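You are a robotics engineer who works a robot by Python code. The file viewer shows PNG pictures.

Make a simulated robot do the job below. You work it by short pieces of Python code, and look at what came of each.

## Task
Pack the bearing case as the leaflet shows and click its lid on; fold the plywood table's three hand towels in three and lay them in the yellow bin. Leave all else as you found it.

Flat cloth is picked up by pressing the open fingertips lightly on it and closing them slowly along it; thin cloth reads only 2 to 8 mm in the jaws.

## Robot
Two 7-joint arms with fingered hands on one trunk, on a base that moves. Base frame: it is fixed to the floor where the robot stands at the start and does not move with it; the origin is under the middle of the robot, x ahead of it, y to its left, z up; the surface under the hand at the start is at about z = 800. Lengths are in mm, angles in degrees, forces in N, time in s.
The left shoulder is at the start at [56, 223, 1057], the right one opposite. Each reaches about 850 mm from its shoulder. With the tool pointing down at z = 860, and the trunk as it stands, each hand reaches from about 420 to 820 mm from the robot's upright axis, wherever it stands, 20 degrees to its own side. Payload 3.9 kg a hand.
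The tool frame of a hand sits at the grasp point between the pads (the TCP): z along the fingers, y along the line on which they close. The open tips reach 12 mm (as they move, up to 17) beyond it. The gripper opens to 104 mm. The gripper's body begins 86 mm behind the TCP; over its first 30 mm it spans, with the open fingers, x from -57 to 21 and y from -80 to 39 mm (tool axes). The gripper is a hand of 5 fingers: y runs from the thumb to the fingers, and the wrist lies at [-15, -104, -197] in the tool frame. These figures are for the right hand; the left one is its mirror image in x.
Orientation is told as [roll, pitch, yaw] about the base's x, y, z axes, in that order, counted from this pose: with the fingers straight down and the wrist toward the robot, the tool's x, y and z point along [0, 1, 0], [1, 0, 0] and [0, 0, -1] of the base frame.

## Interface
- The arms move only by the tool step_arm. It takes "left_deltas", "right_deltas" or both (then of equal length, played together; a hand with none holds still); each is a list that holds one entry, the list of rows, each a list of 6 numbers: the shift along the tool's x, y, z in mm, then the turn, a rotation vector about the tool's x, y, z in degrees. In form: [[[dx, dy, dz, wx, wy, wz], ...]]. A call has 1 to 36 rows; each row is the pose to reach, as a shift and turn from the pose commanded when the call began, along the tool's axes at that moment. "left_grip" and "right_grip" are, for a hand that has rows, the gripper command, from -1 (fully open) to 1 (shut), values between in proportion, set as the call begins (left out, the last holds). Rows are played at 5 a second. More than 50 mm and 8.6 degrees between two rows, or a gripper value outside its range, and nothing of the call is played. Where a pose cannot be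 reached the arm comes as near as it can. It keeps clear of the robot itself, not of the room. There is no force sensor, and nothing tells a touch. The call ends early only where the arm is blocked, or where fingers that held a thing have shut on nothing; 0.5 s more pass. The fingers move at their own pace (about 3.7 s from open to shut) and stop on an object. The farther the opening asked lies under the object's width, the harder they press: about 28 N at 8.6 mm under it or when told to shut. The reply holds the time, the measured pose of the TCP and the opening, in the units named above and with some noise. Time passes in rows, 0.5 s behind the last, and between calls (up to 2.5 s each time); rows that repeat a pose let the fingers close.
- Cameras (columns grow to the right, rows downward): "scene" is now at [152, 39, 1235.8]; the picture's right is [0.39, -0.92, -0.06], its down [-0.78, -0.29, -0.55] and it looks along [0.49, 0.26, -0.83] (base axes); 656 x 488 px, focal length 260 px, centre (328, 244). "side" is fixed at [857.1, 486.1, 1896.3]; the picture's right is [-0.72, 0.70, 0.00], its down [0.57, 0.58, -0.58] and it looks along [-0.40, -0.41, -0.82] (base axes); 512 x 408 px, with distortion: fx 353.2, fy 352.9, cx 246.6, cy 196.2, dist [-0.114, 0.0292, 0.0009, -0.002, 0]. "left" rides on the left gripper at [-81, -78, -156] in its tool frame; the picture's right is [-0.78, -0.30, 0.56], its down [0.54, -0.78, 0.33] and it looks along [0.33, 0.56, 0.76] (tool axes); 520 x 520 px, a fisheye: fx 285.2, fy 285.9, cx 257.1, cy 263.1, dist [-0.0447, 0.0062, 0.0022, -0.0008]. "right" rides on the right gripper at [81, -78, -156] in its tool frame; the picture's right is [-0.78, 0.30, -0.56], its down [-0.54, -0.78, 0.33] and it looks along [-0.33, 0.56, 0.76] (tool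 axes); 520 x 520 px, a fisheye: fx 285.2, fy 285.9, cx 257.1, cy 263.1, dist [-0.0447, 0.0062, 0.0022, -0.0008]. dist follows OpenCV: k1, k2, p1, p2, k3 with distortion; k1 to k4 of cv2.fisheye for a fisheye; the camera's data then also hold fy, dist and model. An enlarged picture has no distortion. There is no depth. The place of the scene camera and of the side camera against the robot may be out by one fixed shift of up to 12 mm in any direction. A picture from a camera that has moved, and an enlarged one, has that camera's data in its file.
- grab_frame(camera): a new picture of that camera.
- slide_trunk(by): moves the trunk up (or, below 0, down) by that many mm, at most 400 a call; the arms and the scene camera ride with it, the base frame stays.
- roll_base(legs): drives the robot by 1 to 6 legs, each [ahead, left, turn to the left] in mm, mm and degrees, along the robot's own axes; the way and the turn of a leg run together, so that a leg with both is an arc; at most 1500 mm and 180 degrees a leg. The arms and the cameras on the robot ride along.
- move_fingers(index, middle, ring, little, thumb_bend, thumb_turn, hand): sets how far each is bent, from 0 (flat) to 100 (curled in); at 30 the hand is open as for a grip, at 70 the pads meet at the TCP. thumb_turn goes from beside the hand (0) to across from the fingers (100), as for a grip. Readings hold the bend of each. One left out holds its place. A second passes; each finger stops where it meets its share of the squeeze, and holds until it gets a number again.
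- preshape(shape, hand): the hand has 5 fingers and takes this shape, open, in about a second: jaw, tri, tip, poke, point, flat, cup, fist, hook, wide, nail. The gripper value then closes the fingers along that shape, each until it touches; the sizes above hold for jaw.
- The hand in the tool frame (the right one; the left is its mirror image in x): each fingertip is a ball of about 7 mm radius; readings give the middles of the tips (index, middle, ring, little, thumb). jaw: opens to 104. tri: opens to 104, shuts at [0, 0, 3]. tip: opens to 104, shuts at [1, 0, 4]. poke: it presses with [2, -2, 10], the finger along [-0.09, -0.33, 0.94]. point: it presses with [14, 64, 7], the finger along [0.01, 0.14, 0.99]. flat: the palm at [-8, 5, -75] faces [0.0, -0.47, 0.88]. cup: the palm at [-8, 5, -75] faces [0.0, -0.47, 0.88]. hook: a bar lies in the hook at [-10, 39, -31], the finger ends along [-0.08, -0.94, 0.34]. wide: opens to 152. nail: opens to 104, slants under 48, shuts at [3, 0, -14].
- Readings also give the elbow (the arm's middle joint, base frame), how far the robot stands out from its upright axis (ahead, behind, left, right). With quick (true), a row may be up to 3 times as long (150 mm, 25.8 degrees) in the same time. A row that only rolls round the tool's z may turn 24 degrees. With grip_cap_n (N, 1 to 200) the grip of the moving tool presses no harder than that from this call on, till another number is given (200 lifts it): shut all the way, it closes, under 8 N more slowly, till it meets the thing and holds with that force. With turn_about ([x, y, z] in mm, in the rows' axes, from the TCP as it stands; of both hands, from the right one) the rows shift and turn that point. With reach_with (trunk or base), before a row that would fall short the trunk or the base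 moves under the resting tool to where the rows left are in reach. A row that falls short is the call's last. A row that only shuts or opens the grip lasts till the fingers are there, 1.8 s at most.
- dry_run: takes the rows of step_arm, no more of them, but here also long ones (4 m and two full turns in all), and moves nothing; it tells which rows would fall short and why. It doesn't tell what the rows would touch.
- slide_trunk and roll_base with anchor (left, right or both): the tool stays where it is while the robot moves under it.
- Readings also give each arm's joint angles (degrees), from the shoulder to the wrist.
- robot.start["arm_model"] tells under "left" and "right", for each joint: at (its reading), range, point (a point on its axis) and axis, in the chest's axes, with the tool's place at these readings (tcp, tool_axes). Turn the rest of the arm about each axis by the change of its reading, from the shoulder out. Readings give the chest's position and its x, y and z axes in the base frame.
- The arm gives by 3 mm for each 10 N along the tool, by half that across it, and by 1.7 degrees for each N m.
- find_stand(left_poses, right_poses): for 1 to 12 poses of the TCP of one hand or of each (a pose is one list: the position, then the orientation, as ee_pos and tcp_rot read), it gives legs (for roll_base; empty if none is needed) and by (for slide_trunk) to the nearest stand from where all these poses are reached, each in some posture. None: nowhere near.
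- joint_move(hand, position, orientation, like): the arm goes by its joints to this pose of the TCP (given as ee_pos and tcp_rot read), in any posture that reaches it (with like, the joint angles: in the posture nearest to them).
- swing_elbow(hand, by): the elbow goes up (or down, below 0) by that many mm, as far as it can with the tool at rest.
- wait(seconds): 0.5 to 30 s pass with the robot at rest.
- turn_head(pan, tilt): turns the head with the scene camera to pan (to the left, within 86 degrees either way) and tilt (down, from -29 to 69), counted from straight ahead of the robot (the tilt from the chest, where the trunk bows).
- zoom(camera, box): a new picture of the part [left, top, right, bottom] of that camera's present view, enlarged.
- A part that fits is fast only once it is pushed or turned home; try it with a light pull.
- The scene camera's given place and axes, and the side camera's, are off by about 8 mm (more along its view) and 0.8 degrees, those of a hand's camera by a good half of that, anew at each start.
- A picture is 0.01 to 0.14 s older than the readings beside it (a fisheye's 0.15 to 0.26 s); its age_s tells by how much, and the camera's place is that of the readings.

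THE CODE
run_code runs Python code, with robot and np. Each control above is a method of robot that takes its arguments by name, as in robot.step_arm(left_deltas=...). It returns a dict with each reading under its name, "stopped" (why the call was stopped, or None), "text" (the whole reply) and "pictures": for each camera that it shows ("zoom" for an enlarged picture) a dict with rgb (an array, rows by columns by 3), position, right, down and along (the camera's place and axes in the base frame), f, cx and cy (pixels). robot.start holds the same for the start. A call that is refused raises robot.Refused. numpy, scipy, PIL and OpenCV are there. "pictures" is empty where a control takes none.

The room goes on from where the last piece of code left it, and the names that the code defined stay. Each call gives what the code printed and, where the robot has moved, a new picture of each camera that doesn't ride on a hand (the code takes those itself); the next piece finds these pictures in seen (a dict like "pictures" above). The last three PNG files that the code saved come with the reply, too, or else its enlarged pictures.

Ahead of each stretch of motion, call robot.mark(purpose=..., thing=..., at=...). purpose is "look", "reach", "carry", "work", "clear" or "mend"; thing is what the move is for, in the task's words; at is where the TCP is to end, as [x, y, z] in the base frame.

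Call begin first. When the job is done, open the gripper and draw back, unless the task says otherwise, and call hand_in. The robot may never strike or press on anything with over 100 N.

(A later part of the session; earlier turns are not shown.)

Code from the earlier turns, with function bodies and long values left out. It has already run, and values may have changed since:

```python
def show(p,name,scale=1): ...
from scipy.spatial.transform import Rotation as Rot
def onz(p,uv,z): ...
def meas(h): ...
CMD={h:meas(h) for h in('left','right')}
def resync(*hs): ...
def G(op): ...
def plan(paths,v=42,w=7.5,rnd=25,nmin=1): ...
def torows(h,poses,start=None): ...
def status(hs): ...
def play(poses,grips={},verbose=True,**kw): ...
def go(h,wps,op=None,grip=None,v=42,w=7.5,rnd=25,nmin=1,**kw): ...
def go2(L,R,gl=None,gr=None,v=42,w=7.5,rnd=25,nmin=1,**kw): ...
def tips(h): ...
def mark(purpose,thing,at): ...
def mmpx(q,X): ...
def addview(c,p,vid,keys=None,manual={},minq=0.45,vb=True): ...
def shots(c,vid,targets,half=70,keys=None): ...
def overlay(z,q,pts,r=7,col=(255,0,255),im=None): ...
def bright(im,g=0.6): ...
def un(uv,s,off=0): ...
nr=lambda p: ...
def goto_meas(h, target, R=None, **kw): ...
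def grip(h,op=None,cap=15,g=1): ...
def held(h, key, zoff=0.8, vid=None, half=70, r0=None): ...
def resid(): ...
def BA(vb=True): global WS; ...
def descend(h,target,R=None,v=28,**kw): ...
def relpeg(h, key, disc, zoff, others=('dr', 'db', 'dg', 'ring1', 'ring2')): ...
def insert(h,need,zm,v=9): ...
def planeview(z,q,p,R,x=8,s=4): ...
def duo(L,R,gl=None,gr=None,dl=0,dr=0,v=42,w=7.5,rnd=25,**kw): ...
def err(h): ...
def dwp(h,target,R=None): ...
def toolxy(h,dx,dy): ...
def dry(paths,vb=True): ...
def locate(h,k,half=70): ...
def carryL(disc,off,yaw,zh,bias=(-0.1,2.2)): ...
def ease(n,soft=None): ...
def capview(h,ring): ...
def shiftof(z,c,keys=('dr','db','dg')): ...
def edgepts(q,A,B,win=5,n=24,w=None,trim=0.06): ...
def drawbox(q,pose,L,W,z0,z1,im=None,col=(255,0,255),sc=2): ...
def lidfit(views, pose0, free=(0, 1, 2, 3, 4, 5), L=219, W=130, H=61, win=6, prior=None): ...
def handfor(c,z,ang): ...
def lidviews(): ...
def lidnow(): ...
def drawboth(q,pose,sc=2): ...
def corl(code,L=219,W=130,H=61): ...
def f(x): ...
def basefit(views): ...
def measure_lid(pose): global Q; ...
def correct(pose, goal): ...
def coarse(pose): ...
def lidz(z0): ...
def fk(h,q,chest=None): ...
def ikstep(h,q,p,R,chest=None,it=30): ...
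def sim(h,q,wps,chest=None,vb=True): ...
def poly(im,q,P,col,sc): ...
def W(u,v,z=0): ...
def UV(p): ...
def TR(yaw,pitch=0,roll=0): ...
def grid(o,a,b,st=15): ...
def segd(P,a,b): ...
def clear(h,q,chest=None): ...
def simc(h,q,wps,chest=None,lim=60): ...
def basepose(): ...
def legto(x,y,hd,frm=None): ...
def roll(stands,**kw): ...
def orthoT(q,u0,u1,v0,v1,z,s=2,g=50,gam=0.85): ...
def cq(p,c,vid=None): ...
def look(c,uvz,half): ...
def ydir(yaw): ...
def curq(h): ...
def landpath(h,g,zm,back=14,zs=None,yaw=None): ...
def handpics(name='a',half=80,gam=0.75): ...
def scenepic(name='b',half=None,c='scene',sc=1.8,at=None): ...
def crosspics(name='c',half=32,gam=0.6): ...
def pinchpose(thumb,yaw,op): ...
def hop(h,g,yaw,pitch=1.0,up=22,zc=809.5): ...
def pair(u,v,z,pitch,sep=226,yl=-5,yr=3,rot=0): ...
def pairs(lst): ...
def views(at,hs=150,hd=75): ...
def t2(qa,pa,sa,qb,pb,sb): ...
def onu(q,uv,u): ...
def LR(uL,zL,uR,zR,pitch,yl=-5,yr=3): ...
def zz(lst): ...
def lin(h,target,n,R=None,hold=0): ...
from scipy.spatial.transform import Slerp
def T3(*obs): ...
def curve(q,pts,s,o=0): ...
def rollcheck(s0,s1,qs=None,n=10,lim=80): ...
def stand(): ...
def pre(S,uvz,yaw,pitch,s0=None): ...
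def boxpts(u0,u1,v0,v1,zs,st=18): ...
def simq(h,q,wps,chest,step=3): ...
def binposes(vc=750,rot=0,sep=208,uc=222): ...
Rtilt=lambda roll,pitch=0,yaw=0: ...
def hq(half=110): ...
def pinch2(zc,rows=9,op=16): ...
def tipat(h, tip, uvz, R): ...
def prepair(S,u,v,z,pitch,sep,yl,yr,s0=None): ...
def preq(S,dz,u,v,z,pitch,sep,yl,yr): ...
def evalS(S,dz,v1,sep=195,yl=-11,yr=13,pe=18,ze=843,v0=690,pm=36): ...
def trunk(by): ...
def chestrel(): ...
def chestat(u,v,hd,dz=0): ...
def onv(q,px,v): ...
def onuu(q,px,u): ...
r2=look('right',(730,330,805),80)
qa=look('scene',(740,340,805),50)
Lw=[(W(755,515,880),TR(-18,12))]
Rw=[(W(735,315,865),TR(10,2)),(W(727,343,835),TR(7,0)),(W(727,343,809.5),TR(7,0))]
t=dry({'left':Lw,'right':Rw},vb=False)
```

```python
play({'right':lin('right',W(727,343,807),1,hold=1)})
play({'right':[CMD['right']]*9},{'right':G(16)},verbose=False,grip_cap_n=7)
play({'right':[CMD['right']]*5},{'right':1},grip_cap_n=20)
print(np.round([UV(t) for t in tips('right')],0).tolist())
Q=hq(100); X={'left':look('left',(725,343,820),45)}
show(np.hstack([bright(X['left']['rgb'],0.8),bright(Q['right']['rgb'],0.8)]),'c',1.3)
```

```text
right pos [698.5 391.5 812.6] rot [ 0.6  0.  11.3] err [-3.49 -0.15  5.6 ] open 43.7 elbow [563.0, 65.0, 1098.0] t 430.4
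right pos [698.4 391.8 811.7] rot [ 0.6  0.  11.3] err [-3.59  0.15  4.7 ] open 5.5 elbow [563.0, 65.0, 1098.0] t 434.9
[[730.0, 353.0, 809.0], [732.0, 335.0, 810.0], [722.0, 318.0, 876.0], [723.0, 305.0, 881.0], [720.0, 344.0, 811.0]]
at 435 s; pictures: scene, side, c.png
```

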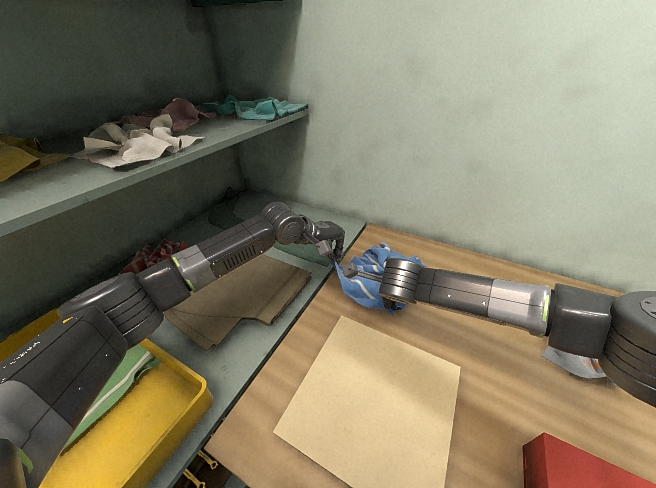

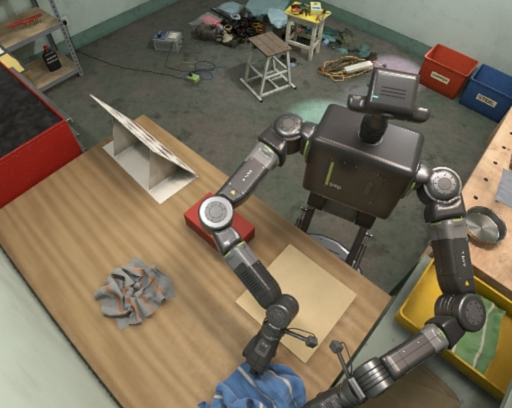

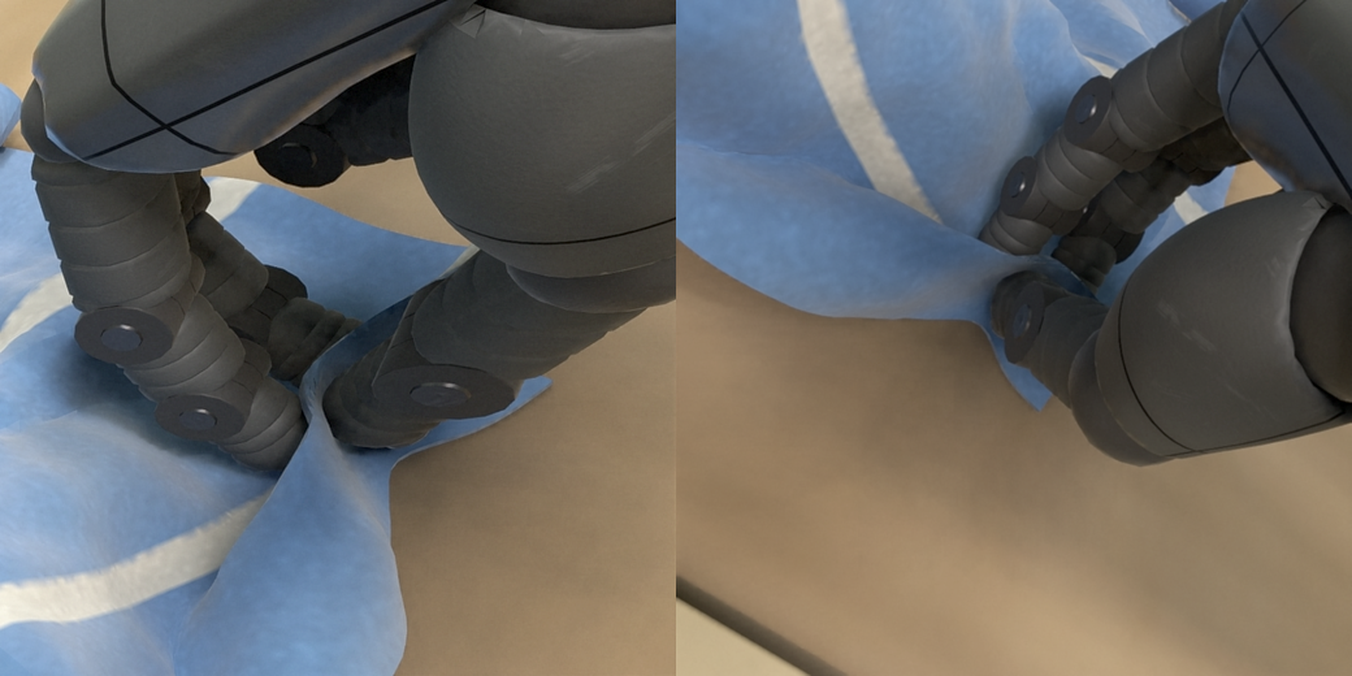

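```python
L1,R1=pairs([(765,420,930,10,200,-14,10,3),(830,395,1080,20,206,-9,8,8),(900,388,1225,30,208,-8,8,10)])
L2,R2=pairs([(915,390,1180,30,208,-8,8,10),(565,330,835,-5,208,-8,8,10)])
t=dry({'left':L1+L2,'right':R1+R2},vb=False); print(t[:400])
simc('left',curq('left'),L1+L2); simc('right',curq('right'),R1+R2);
```

```text
every row is in reach
left fingertips at the last pose, as now bent (base frame): [[512.0, 458.0, 835.0], [513.0, 475.0, 833.0], [512.0, 491.0, 905.0], [509.0, 503.0, 910.0], [507.0, 467.0, 836.0]]
right fingertips at the last pose, as now bent (base frame): [[567.0, 276.0, 835.0], [574.0, 259.0, 836.0], [574.0, 242.0, 903.0], [578.0, 231.0, 908.0], [560.0, 264.0, 839.0]]
l [760. 520. 930.] err 0/0 0 elb [ 346.  663. 1060.] q [ 70  31 -62  77  56 -55  15] {}
l [ 816.  497. 1080.] err 0/0 0 elb [ 392.  630. 1121.] q [ 83  22 -59  72  46 -61  29] {}
l [ 882.  490. 1225.] err 0/0 0 elb [ 429.  561. 1208.] q [ 99   8 -56  45  47 -54  21] {}
l [ 897.  492. 1180.] err 0/0 0 elb [ 432.  558. 1185.] q [ 95   8 -57  43  45 -50  21] {}
l [547. 432. 835.] err 0/0 0 elb [ 281.  687. 1008.] q [ 56  39 -71 119  35 -81  59] {}
r [770. 320. 930.] err 0/0 0 elb [ 574.  -17. 1157.] q [  93   24 -100   90 -138   67  -98] {}
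r [ 844.  293. 1080.] err 0/0 0 elb [ 565.  -43. 1216.] q [ 104   29  -95   83 -131   61 -114] {}
r [ 918.  286. 1225.] err 0/0 0 elb [ 559.  -13. 1261.] q [ 112   23  -90   60 -123   52 -133] {}
r [ 933.  288. 1180.] err 0/0 0 elb [ 565.  -11. 1239.] q [ 107   23  -91   60 -126   48 -130] {}
r [583. 228. 835.] err 0/0 0 elb [ 550. -103. 1118.] q [  84   40 -106  124 -140   76  -87] {}
at 435 s; pictures: scene, side
```

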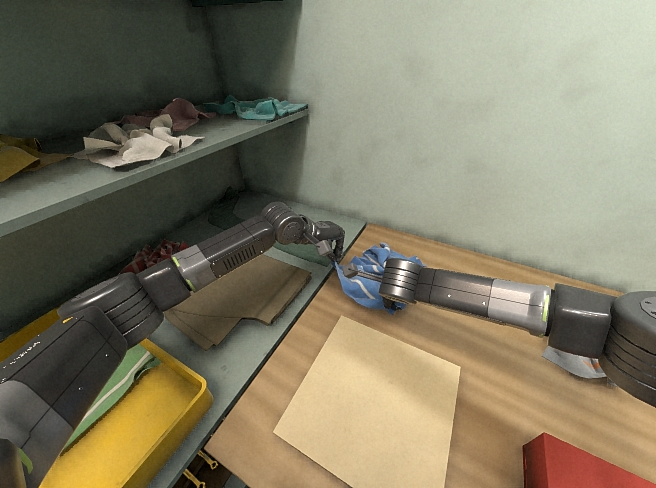

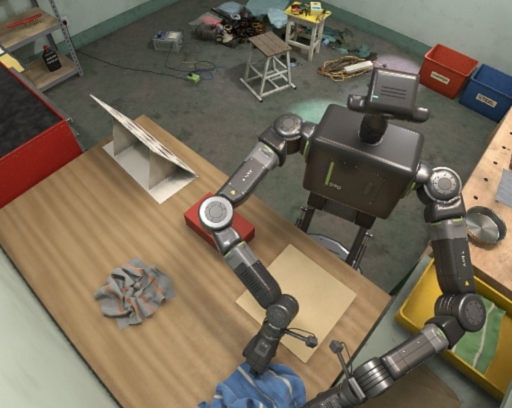

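```python
from scipy.interpolate import PchipInterpolator
def plans(L,R,v=40,w=7):
    P={'left':[CMD['left']]+list(L),'right':[CMD['right']]+list(R)}
    c=[0]
    for i in range(1,len(P['left'])):
        c.append(c[-1]+max(max(np.linalg.norm(p[i][0]-p[i-1][0])/v,np.degrees(Rot.from_matrix(p[i][1]@p[i-1][1].T).magnitude())/w) for p in P.values())+1e-6)
    c=np.array(c); n=max(2,int(c[-1]))
    while True:
        s=ease(n)*c[-1]; out={}; ok=True
        for h,p in P.items():
            pp=PchipInterpolator(c,np.array([x[0] for x in p]))(s); RR=Slerp(c,Rot.from_matrix([x[1] for x in p]))(np.clip(s,0,c[-1]))
            d=np.linalg.norm(np.diff(np.r_[[p[0][0]],pp],axis=0),axis=1).max()
            ok&=d<=min(v*1.12,49) and c[-1]*np.diff(np.r_[0,ease(n)]).max()<=1.05
            out[h]=list(zip(pp,RR.as_matrix()))
        if ok: return out
        n+=1
def gos(L,R,gl=None,gr=None,v=40,w=7,**kw): return play(plans(L,R,v,w),{'left':gl,'right':gr},**kw)
mark('carry','blue towel',W(900,388,1225))
gos(L1,R1,v=36)
qa=look('scene',(890,388,1020),120); show(bright(qa['rgb'],0.8),'a',1.5)
qb=look('side',(890,388,1000),90); show(bright(qb['rgb'],0.8),'b',1.5)
```

```text
left pos [ 844.3  543.2 1228.1] rot [  0.6 -30.    5.4] err [-2.24 -6.07  3.1 ] open 0.0 elbow [388.0, 587.0, 1208.0] t 439.3
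right pos [ 893.6  346.1 1227.5] rot [  0.3 -30.2  22. ] err [-2.91 -1.26  2.5 ] open 0.7 elbow [555.0, 19.0, 1263.0] t 439.3
at 440 s; pictures: scene, side, a.png, b.png
```

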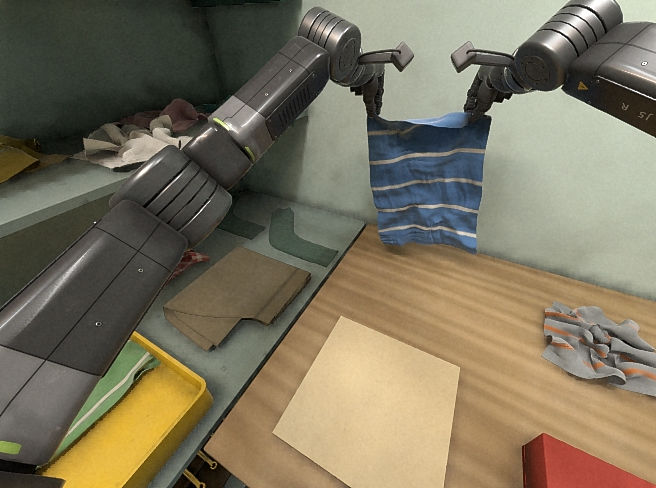

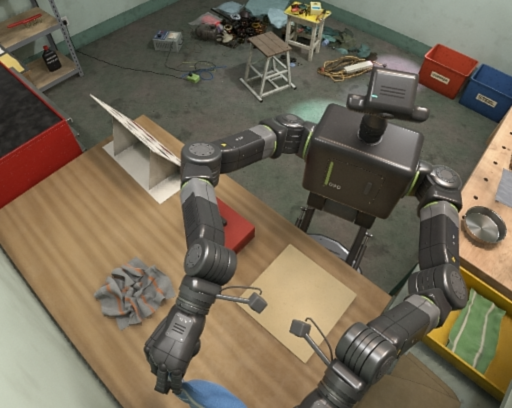

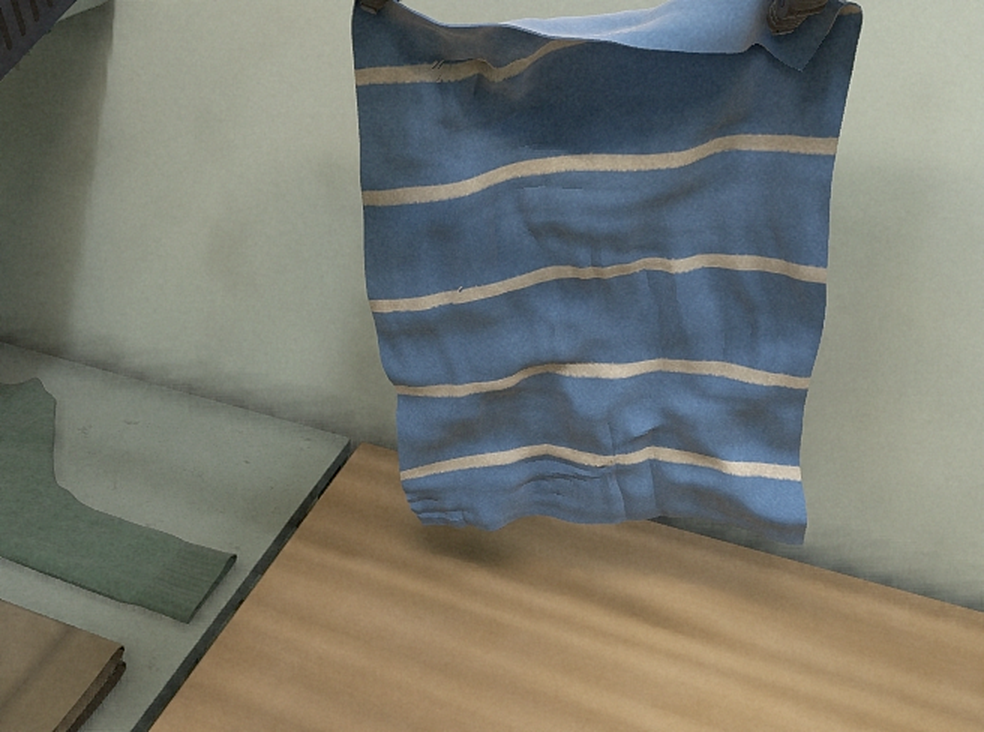

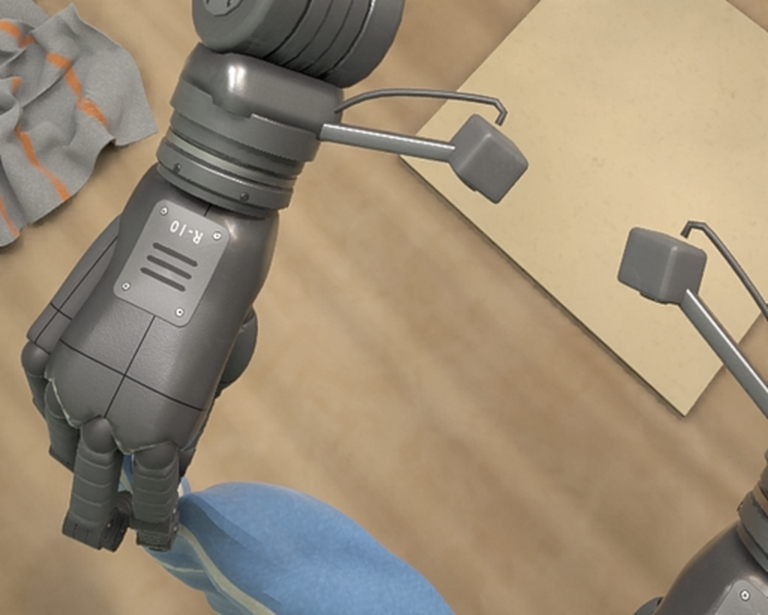

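```python
def onplane(q,px,p0,n):
    a=UV(onz(q,px,800)); b=UV(onz(q,px,1100)); p0=np.array(p0,float); n=np.array(n,float)
    t=((p0-a)@n)/((b-a)@n); return a+(b-a)*t
pl,pr=UV(meas('left')[0]),UV(meas('right')[0]); d=pl-pr; d[2]=0; d/=np.linalg.norm(d); n=np.array([d[1],-d[0],0]); c0=(pl+pr)/2+n*8
for side,pts in [('L',[(354,8),(356,77),(363,200),(370,306),(395,391),(401,476),(422,526)]),('R',[(862,8),(837,146),(827,274),(809,384),(802,473),(803,544)])]:
    print(side,[ (round((p-c0)@d),round(p[2])) for p in [onplane(qa,un(px,1.5,0),c0,n) for px in pts]])
print(pl,pr)
X={'left':look('left',(900,388,1050),150),'right':look('right',(900,388,1050),150)}
show(np.hstack([bright(X['left']['rgb'],0.8),bright(X['right']['rgb'],0.8)]),'c',1.3)
```

```text
L [(114, 1213), (109, 1177), (99, 1105), (88, 1034), (64, 973), (52, 904), (32, 862)]
R [(-138, 1228), (-149, 1162), (-167, 1092), (-181, 1022), (-197, 960), (-214, 906)]
[ 879.29  484.52 1228.1 ] [ 915.07  284.52 1227.5 ]
at 443 s; pictures: c.png
```

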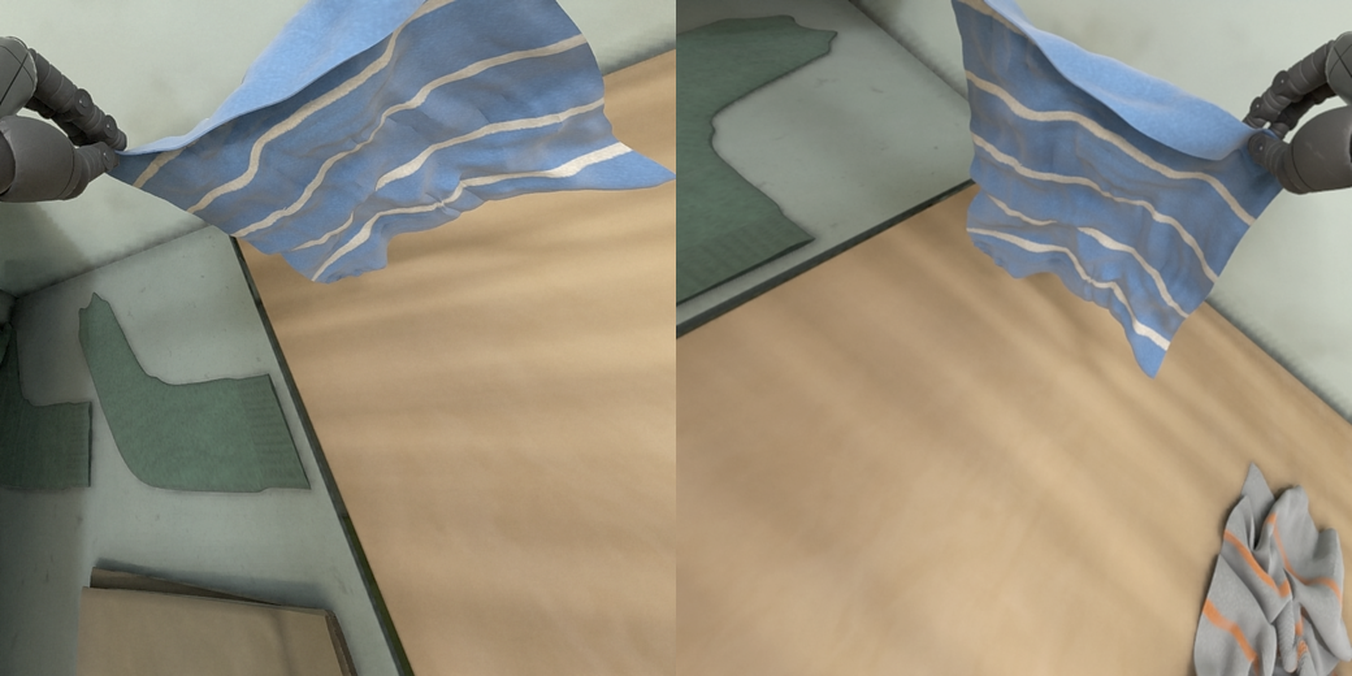

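```python
e=np.array([np.cos(np.radians(10)),np.sin(np.radians(10))]); nn=np.array([-e[1],e[0]]); c=np.array([918,388])
def lay(t,zl,zr,pitch,tr=None,sep=208):
    a=c+nn*sep/2-e*t; b=c-nn*sep/2-e*(t if tr is None else tr)
    return (W(a[0],a[1],zl),TR(2,pitch)),(W(b[0],b[1],zr),TR(18,pitch))
P=[lay(0,1200,1153,30),lay(12,1160,1113,29),lay(160,1022,975,18),lay(290,897,852,8),lay(345,850,828,4,tr=320),lay(372,828,826,2,tr=324)]
L2=[p[0] for p in P]; R2=[p[1] for p in P]
t=dry({'left':L2,'right':R2},vb=False); print(t[:300])
if 'every row' in t:
    mark('work','blue towel',L2[-1][0])
    gos(L2,R2,v=34)
    qa,qb=views((720,360,810),hs=130,hd=85)
```

```text
every row is in reach
left fingertips at the last pose, as now bent (base frame): [[501.0, 450.0, 828.0], [499.0, 467.0, 827.0], [491.0, 483.0, 897.0], [488.0, 495.0, 902.0], [495.0, 459.0, 828.0]]
right fingertips at the last pose, as now bent (base frame): [[599.0, 282.0, 825.0], [606.0, 264.0, 82
left pos [499.3 459.6 831.6] rot [ 0.6 -1.9  5.8] err [-4.09 -1.53  3.6 ] open 0.0 elbow [212.0, 707.0, 995.0] t 450.6
right pos [597.4 270.  829.1] rot [ 0.4 -2.  22.4] err [-2.56 -0.75  3.1 ] open 0.7 elbow [548.0, -75.0, 1106.0] t 450.6
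at 451 s; pictures: scene, side, a.png, b.png
```

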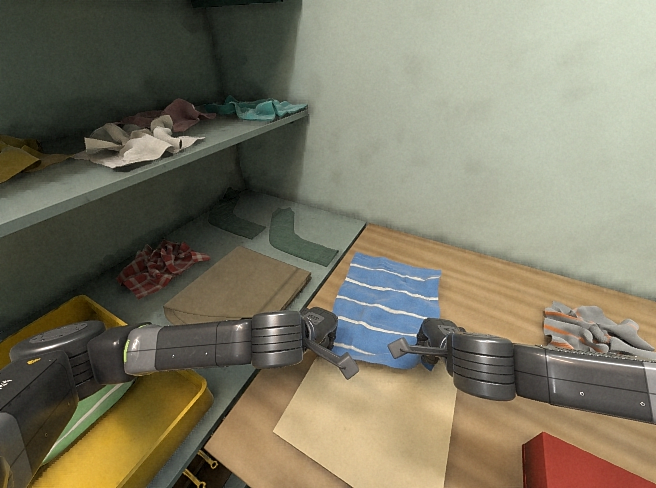

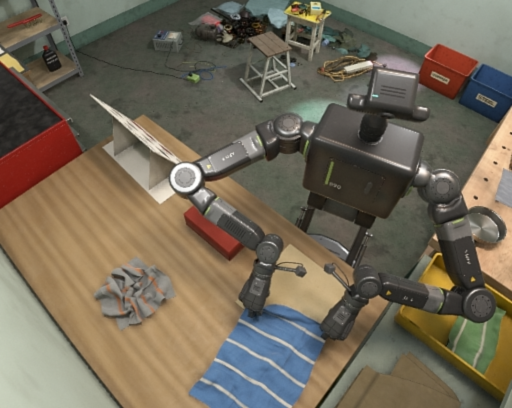

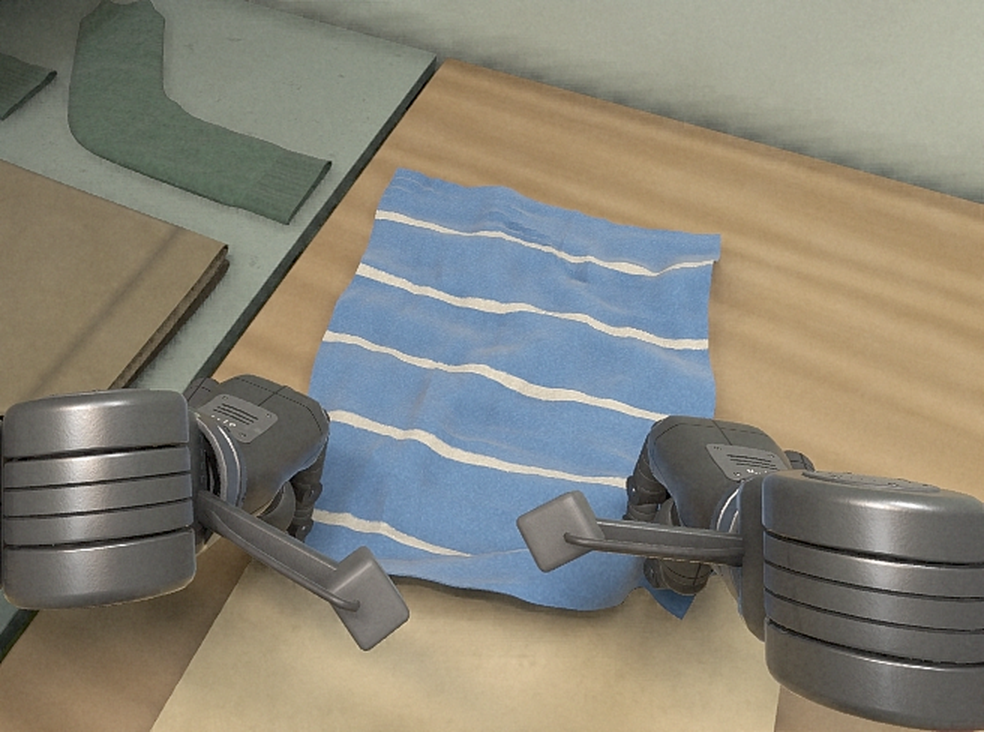

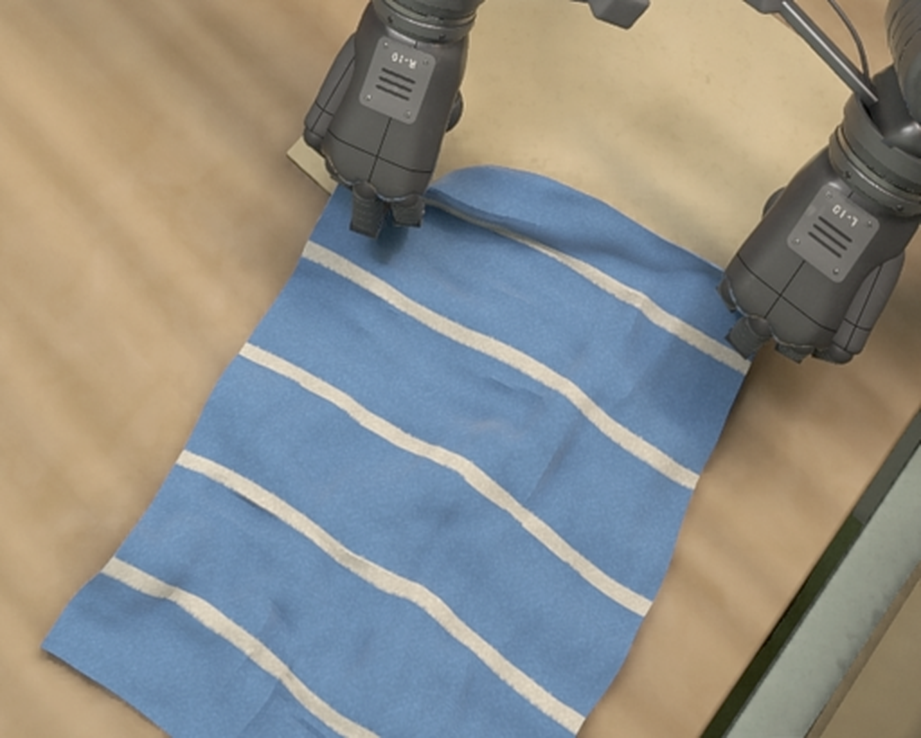

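```python
f=lambda q,px,s:UV(onz(q,un(px,s,0),805))[:2]
Ls=[f(qa,p,1.5) for p in [(398,168),(376,215),(359,269),(324,338),(328,415),(314,517)]]
Rs=[f(qa,p,1.5) for p in [(721,235),(714,263),(708,345)]]
print('scene L',np.round(Ls).tolist(),'R',np.round(Rs).tolist())
Rb=[f(qb,p,1.8) for p in [(42,648),(108,566),(180,457),(242,349),(306,249)]]; Lb=[f(qb,p,1.8) for p in [(582,727),(648,609),(697,483),(747,366)]]
print('side R',np.round(Rb).tolist(),np.round(np.linalg.norm(np.diff(Rb,axis=0),axis=1)),'L',np.round(Lb).tolist(),np.round(np.linalg.norm(np.diff(Lb,axis=0),axis=1)))
print('width',np.linalg.norm(Lb[0]-Rb[2]),np.linalg.norm(Lb[1]-Rb[3]),np.linalg.norm(Lb[2]-Rb[4]))
```

```text
scene L [[886.0, 500.0], [823.0, 493.0], [761.0, 479.0], [688.0, 472.0], [630.0, 441.0], [561.0, 415.0]] R [[929.0, 240.0], [894.0, 239.0], [809.0, 229.0]]
side R [[922.0, 243.0], [871.0, 241.0], [805.0, 231.0], [740.0, 217.0], [672.0, 205.0]] [51. 66. 67. 68.] L [[755.0, 481.0], [688.0, 474.0], [619.0, 457.0], [548.0, 442.0]] [68. 71. 72.]
width 254.7956726535728 262.5811265990537 257.455274034711
at 451 s; pictures: none, as the robot has not moved
```

```python
print([f(qa,p,1.5).round() for p in [(400,287),(665,343)]])
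Lh,Rh=pairs([(784,356,850,0,196,-11,11,11)])
print(dry({'left':Lh+pairs([(784,356,806,0,196,-11,11,11)])[0],'right':Rh+pairs([(784,356,806,0,196,-11,11,11)])[1]},vb=False)[:200])
mark('clear','blue towel',CMD['left'][0]+[0,0,40])
play({h:[CMD[h]]*4+lin(h,CMD[h][0]+[-4,0,10],3) for h in CMD},{h:G(45) for h in CMD},verbose=False)
mark('reach','blue towel',W(784,356,808))
La=[(W(560,432,880),TR(1,2)),(W(720,447,880),TR(0,0))]+Lh; Ra=[(W(630,234,880),TR(20,2)),(W(765,253,880),TR(22,0))]+Rh
gos(La,Ra,v=42)
Q=hq(130); show(np.hstack([bright(Q['left']['rgb'],0.8),bright(Q['right']['rgb'],0.8)]),'c',1.3)
qa,qb=views((720,360,810),hs=130,hd=85)
```

```text
[array([758., 444.]), array([797., 256.])]
every row is in reach
left fingertips at the last pose, as now bent (base frame): [[730.0, 491.0, 806.0], [730.0, 509.0, 804.0], [724.0, 525.0, 875.0], [721.0, 537.0, 880.0], [724.0, 501.0, 806.0]]
ri
left pos [729.6 500.1 853.1] rot [0.5 0.2 3.8] err [-3.17 -3.1   3.1 ] open 45.9 elbow [344.0, 623.0, 1039.0] t 455.4
right pos [780.5 313.9 853.5] rot [ 0.4  0.1 26.2] err [-2.67  0.11  3.5 ] open 45.9 elbow [566.0, -13.0, 1126.0] t 455.4
at 455 s; pictures: scene, side, c.png, a.png, b.png
```

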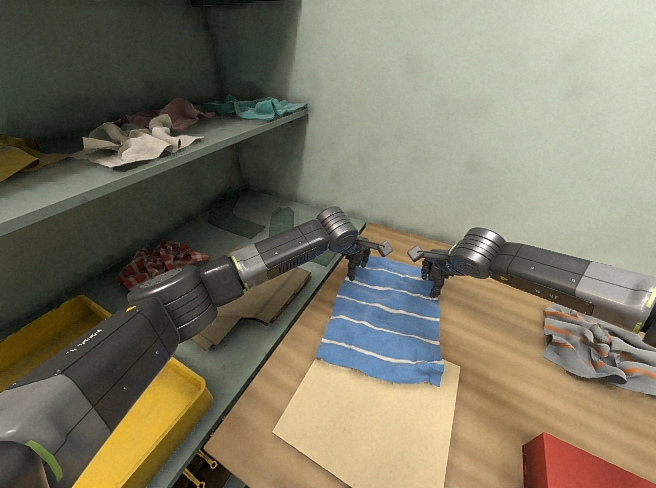

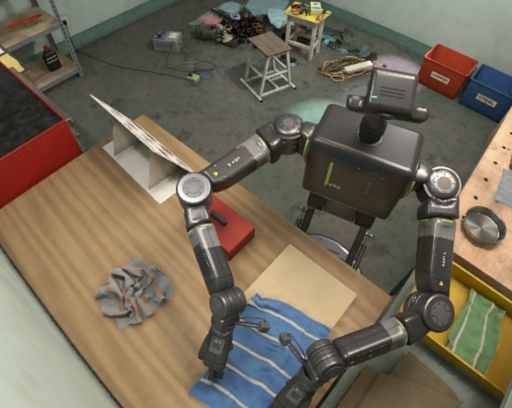

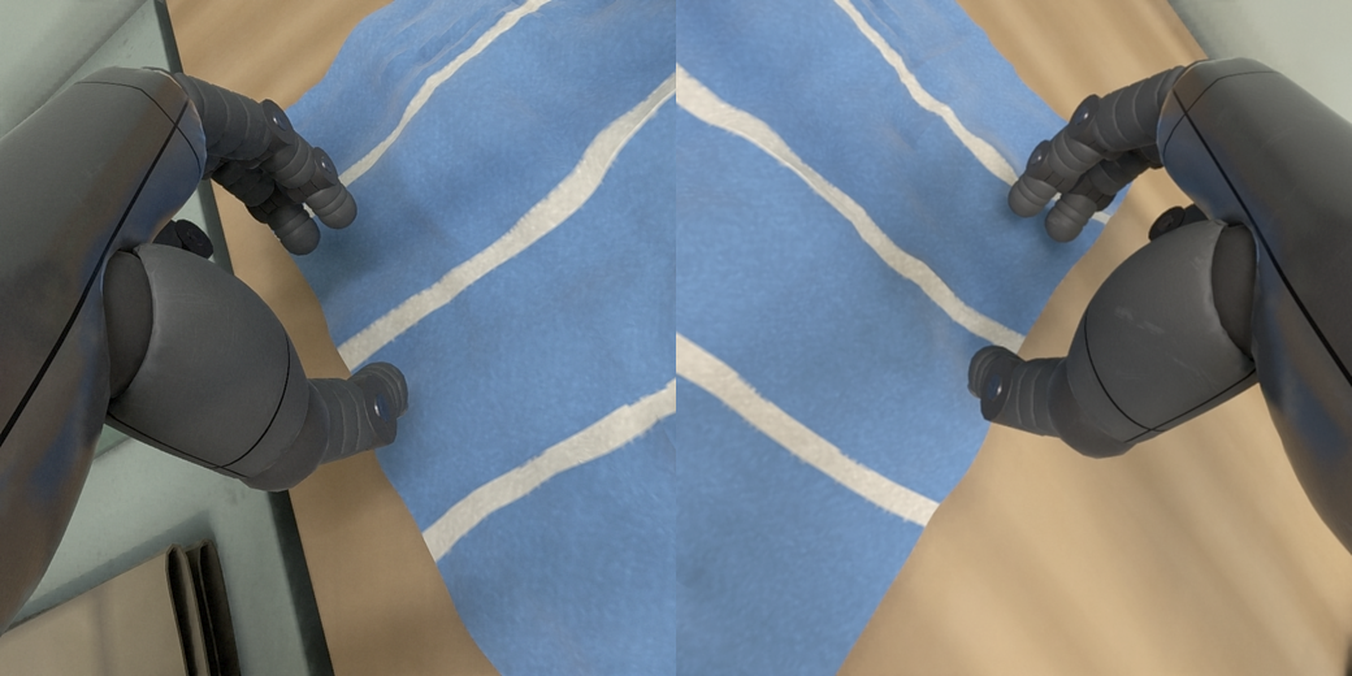

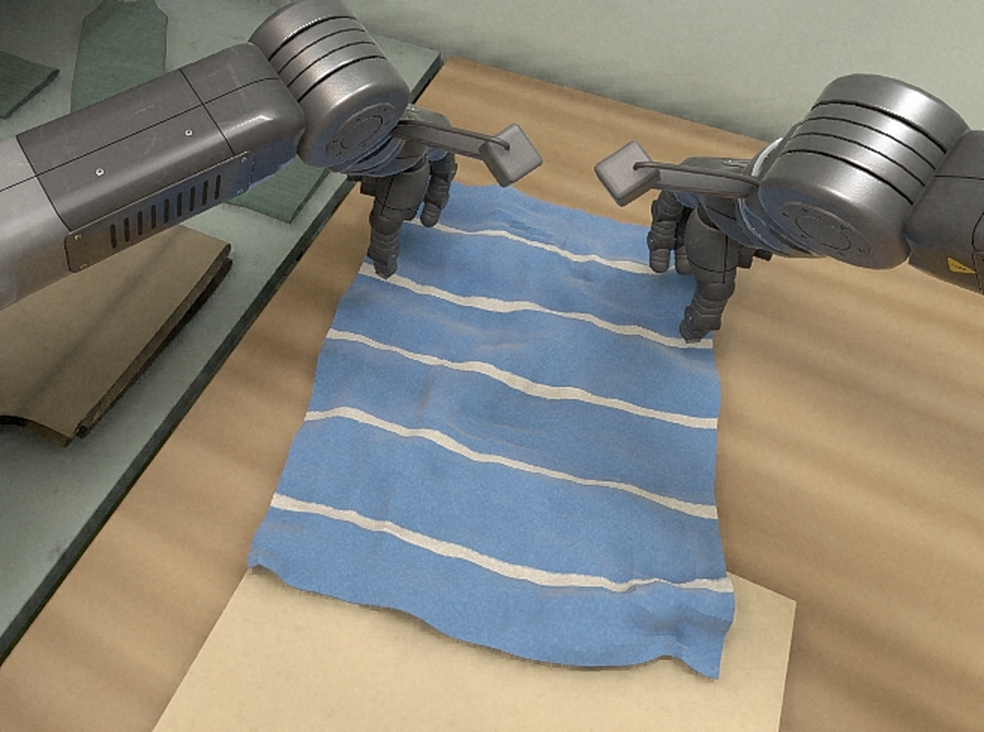

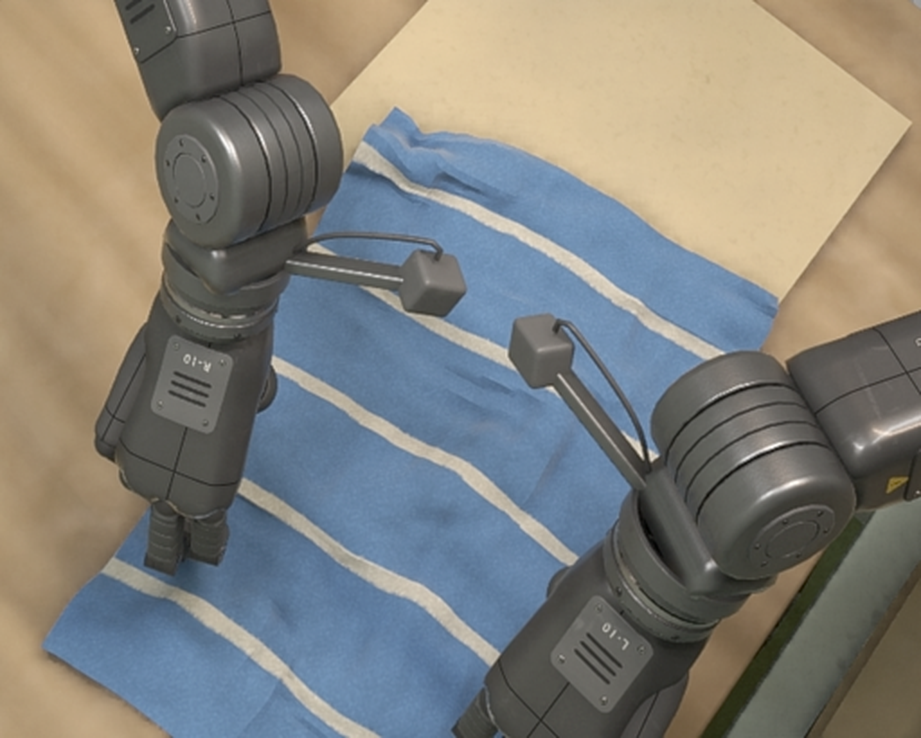

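```python
g=lambda h,px:UV(onz(Q[h],un(px,1.3,0 if h=='left' else 676),805))[:2].round().tolist()
print('L st4',[g('left',p) for p in [(344,360),(400,318),(450,285)]],'edge',[g('left',p) for p in [(300,270),(385,470),(430,550)]])
print('R st4',[g('right',p) for p in [(1020,343),(970,316),(920,274)]],'edge',[g('right',p) for p in [(1075,265),(985,440),(932,515)]])
for h in CMD: print(h,UV(meas(h)[0]).round(),np.round([UV(t)[:2] for t in tips(h)],0)[[0,1,4]].tolist())
print('near corners',f(qa,(249,567),1.5).round(),f(qa,(719,679),1.5).round(),f(qa,(470,645),1.5).round(),'far mid',f(qa,(560,207),1.5).round(), 'st4 mid',f(qa,(535,311),1.5).round())
```

```text
L st4 [[759.0, 483.0], [763.0, 454.0], [764.0, 430.0]] edge [[805.0, 489.0], [717.0, 482.0], [690.0, 476.0]]
R st4 [[810.0, 230.0], [800.0, 254.0], [795.0, 280.0]] edge [[859.0, 234.0], [773.0, 216.0], [742.0, 215.0]]
left [762. 449. 853.] [[791.0, 441.0], [791.0, 458.0], [732.0, 449.0]]
right [800. 260. 854.] [[825.0, 279.0], [832.0, 263.0], [772.0, 248.0]]
near corners [514. 436.] [578. 185.] [533. 307.] far mid [899. 365.] st4 mid [781. 349.]
at 455 s; pictures: none, as the robot has not moved
```

```python
Lw=[(W(765.5,454,807),TR(0,0))]; Rw=[(W(802,260,807),TR(22,0))]
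a=plans(Lw,Rw,v=20); play({h:a[h]+[a[h][-1]] for h in a})
pinch2(0)
Q=hq(130); show(np.hstack([bright(Q['left']['rgb'],0.8),bright(Q['right']['rgb'],0.8)]),'c',1.3)
qa=look('scene',(760,360,810),100); show(bright(qa['rgb'],0.8),'a',1.5)
```

```text
left pos [729.7 502.7 812.7] rot [0.4 0.  3.9] err [-3.15 -2.31  5.7 ] open 44.8 elbow [339.0, 615.0, 1021.0] t 457.3
right pos [780.2 314.8 812.4] rot [ 0.5 -0.3 26.1] err [-2.26  0.85  5.4 ] open 45.9 elbow [564.0, -5.0, 1104.0] t 457.3
left pos [730.1 502.5 812.4] rot [ 0.3 -0.1  3.9] err [-2.75 -2.51  5.4 ] open 1.1 elbow [339.0, 615.0, 1021.0] t 461.9
right pos [779.8 314.4 811.8] rot [ 0.5 -0.1 26.2] err [-2.66  0.45  4.8 ] open 4.1 elbow [564.0, -5.0, 1104.0] t 461.9
[[-9.7, 5.0, 4.1], [12.0, 1.8, 1.2], [25.2, -3.9, -64.7], [37.1, -5.3, -71.4], [-2.4, -5.6, 2.5]] [[9.2, 6.3, 2.5], [-8.9, 7.0, 2.9], [-25.5, -4.3, -65.7], [-37.1, -6.4, -70.2], [2.5, -5.5, 0.7]]
at 462 s; pictures: scene, side, c.png, a.png
```

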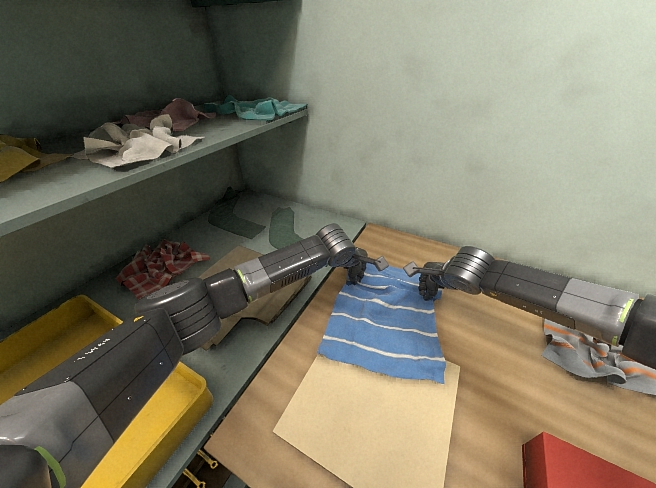

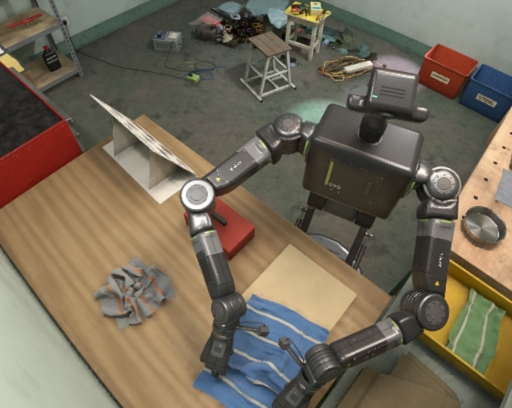

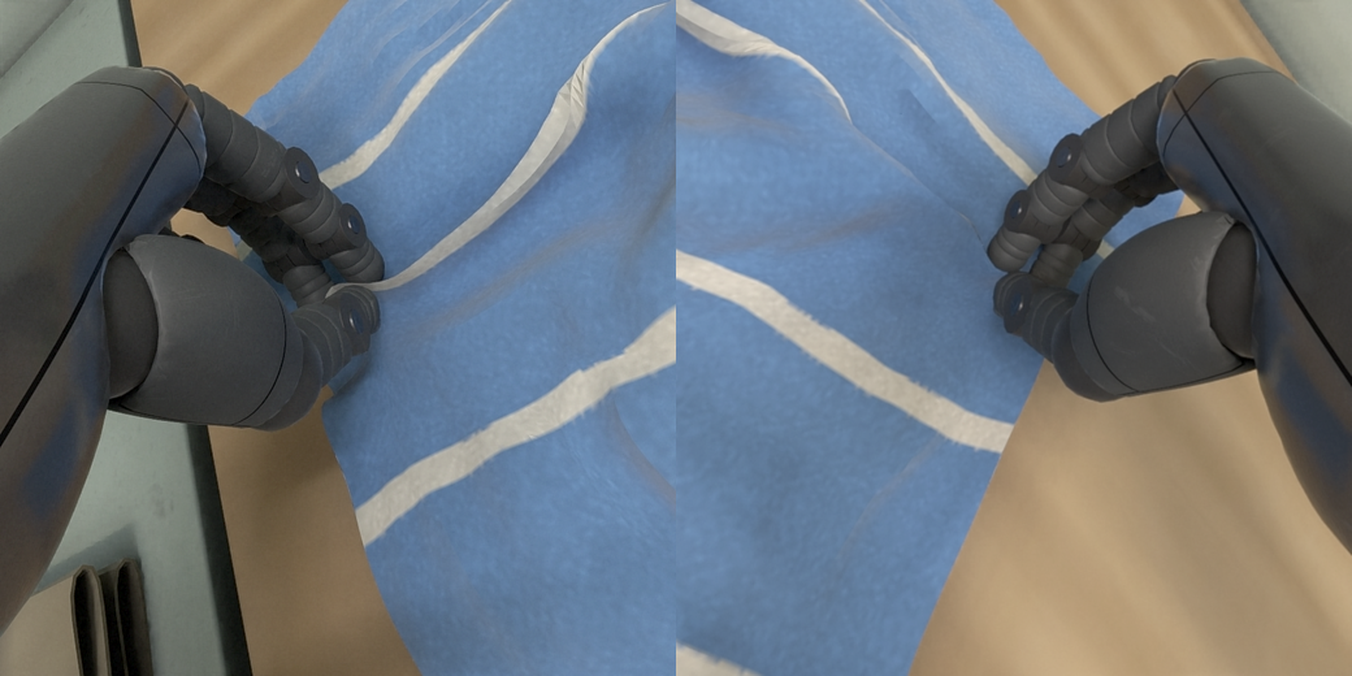

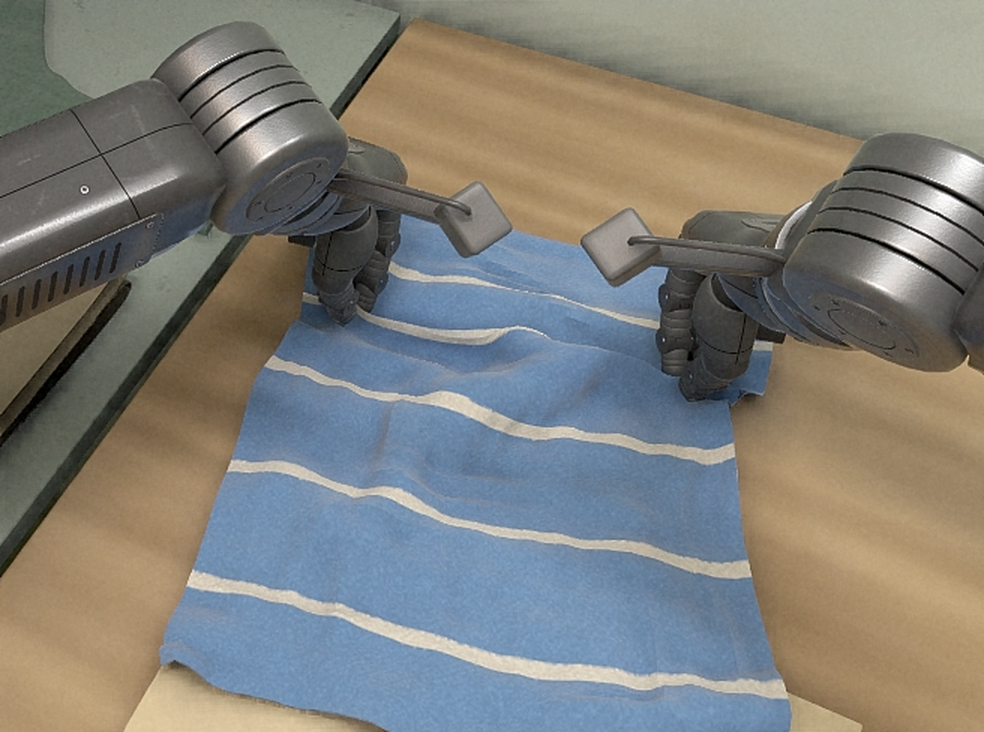

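```python
S=(150,165,90)
Lq,Rq=prepair(S,220,660,1155,22,196,-11,11)
print(UV(Lq[0]),UV(Rq[0]))
La,Ra=pairs([(778,355,860,3,196,-11,11,11),(720,330,1020,14,196,-11,11,13)])
qL=simc('left',curq('left'),La+[Lq],lim=80); qR=simc('right',curq('right'),Ra+[Rq],lim=80)
rollcheck(stand(),S,{'left':qL,'right':qR},n=14,lim=90)
t=dry({'left':La+[Lq],'right':Ra+[Rq]},vb=False); print(t[:60])
if 'every row' in t:
    mark('carry','blue towel',W(220,740,1062))
    gos(La+[Lq],Ra+[Rq],v=36)
    qa=look('scene',(655,287,1030),130); show(bright(qa['rgb'],0.8),'a',1.5)
    qb=look('side',(655,287,1030),75); show(bright(qb['rgb'],0.8),'b',1.5)
```

```text
[ 628.71  381.65 1155.  ] [ 681.09  192.78 1155.  ]
l [759. 451. 860.] err 0/0 0 elb [ 377.  607. 1033.] q [ 67  19 -67  73  41 -61  36] {'bin': (78, 'elbow')}
l [ 698.  425. 1020.] err 0/0 0 elb [ 364.  649. 1076.] q [ 74  27 -61 103  37 -80  50] {}
l [ 629.  382. 1155.] err 0/0 0 elb [ 390.  633. 1141.] q [  87   23  -56  117   40 -101   60] {'shelf': (69, 'elbow')}
r [797. 259. 860.] err 0/0 0 elb [ 564.  -61. 1125.] q [  86   32 -100   82 -130   52 -118] {}
r [ 742.  235. 1020.] err 0/0 0 elb [ 539. -134. 1189.] q [ 100   46  -94  110 -131   64 -112] {}
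r [ 681.  193. 1155.] err 0/0 0 elb [ 495. -190. 1232.] q [ 114   56  -86  124 -119   71 -117] {}
left [ 122.  660. 1155.] {'shelf': (34, 'elbow')}
right [ 318.  660. 1155.] {'shelf': (79, 'fing')}
every row is in reach
left fingertips at the last pose, as n
left pos [ 598.7  419.1 1157.6] rot [  0.7 -21.6   8. ] err [-2.59 -4.43  2.6 ] open 0.0 elbow [348.0, 657.0, 1150.0] t 466.0
right pos [ 665.   236.  1157.6] rot [  0.3 -22.2  30.6] err [-1.4  -2.66  2.6 ] open 0.0 elbow [501.0, -159.0, 1236.0] t 466.0
at 466 s; pictures: scene, side, a.png, b.png
```

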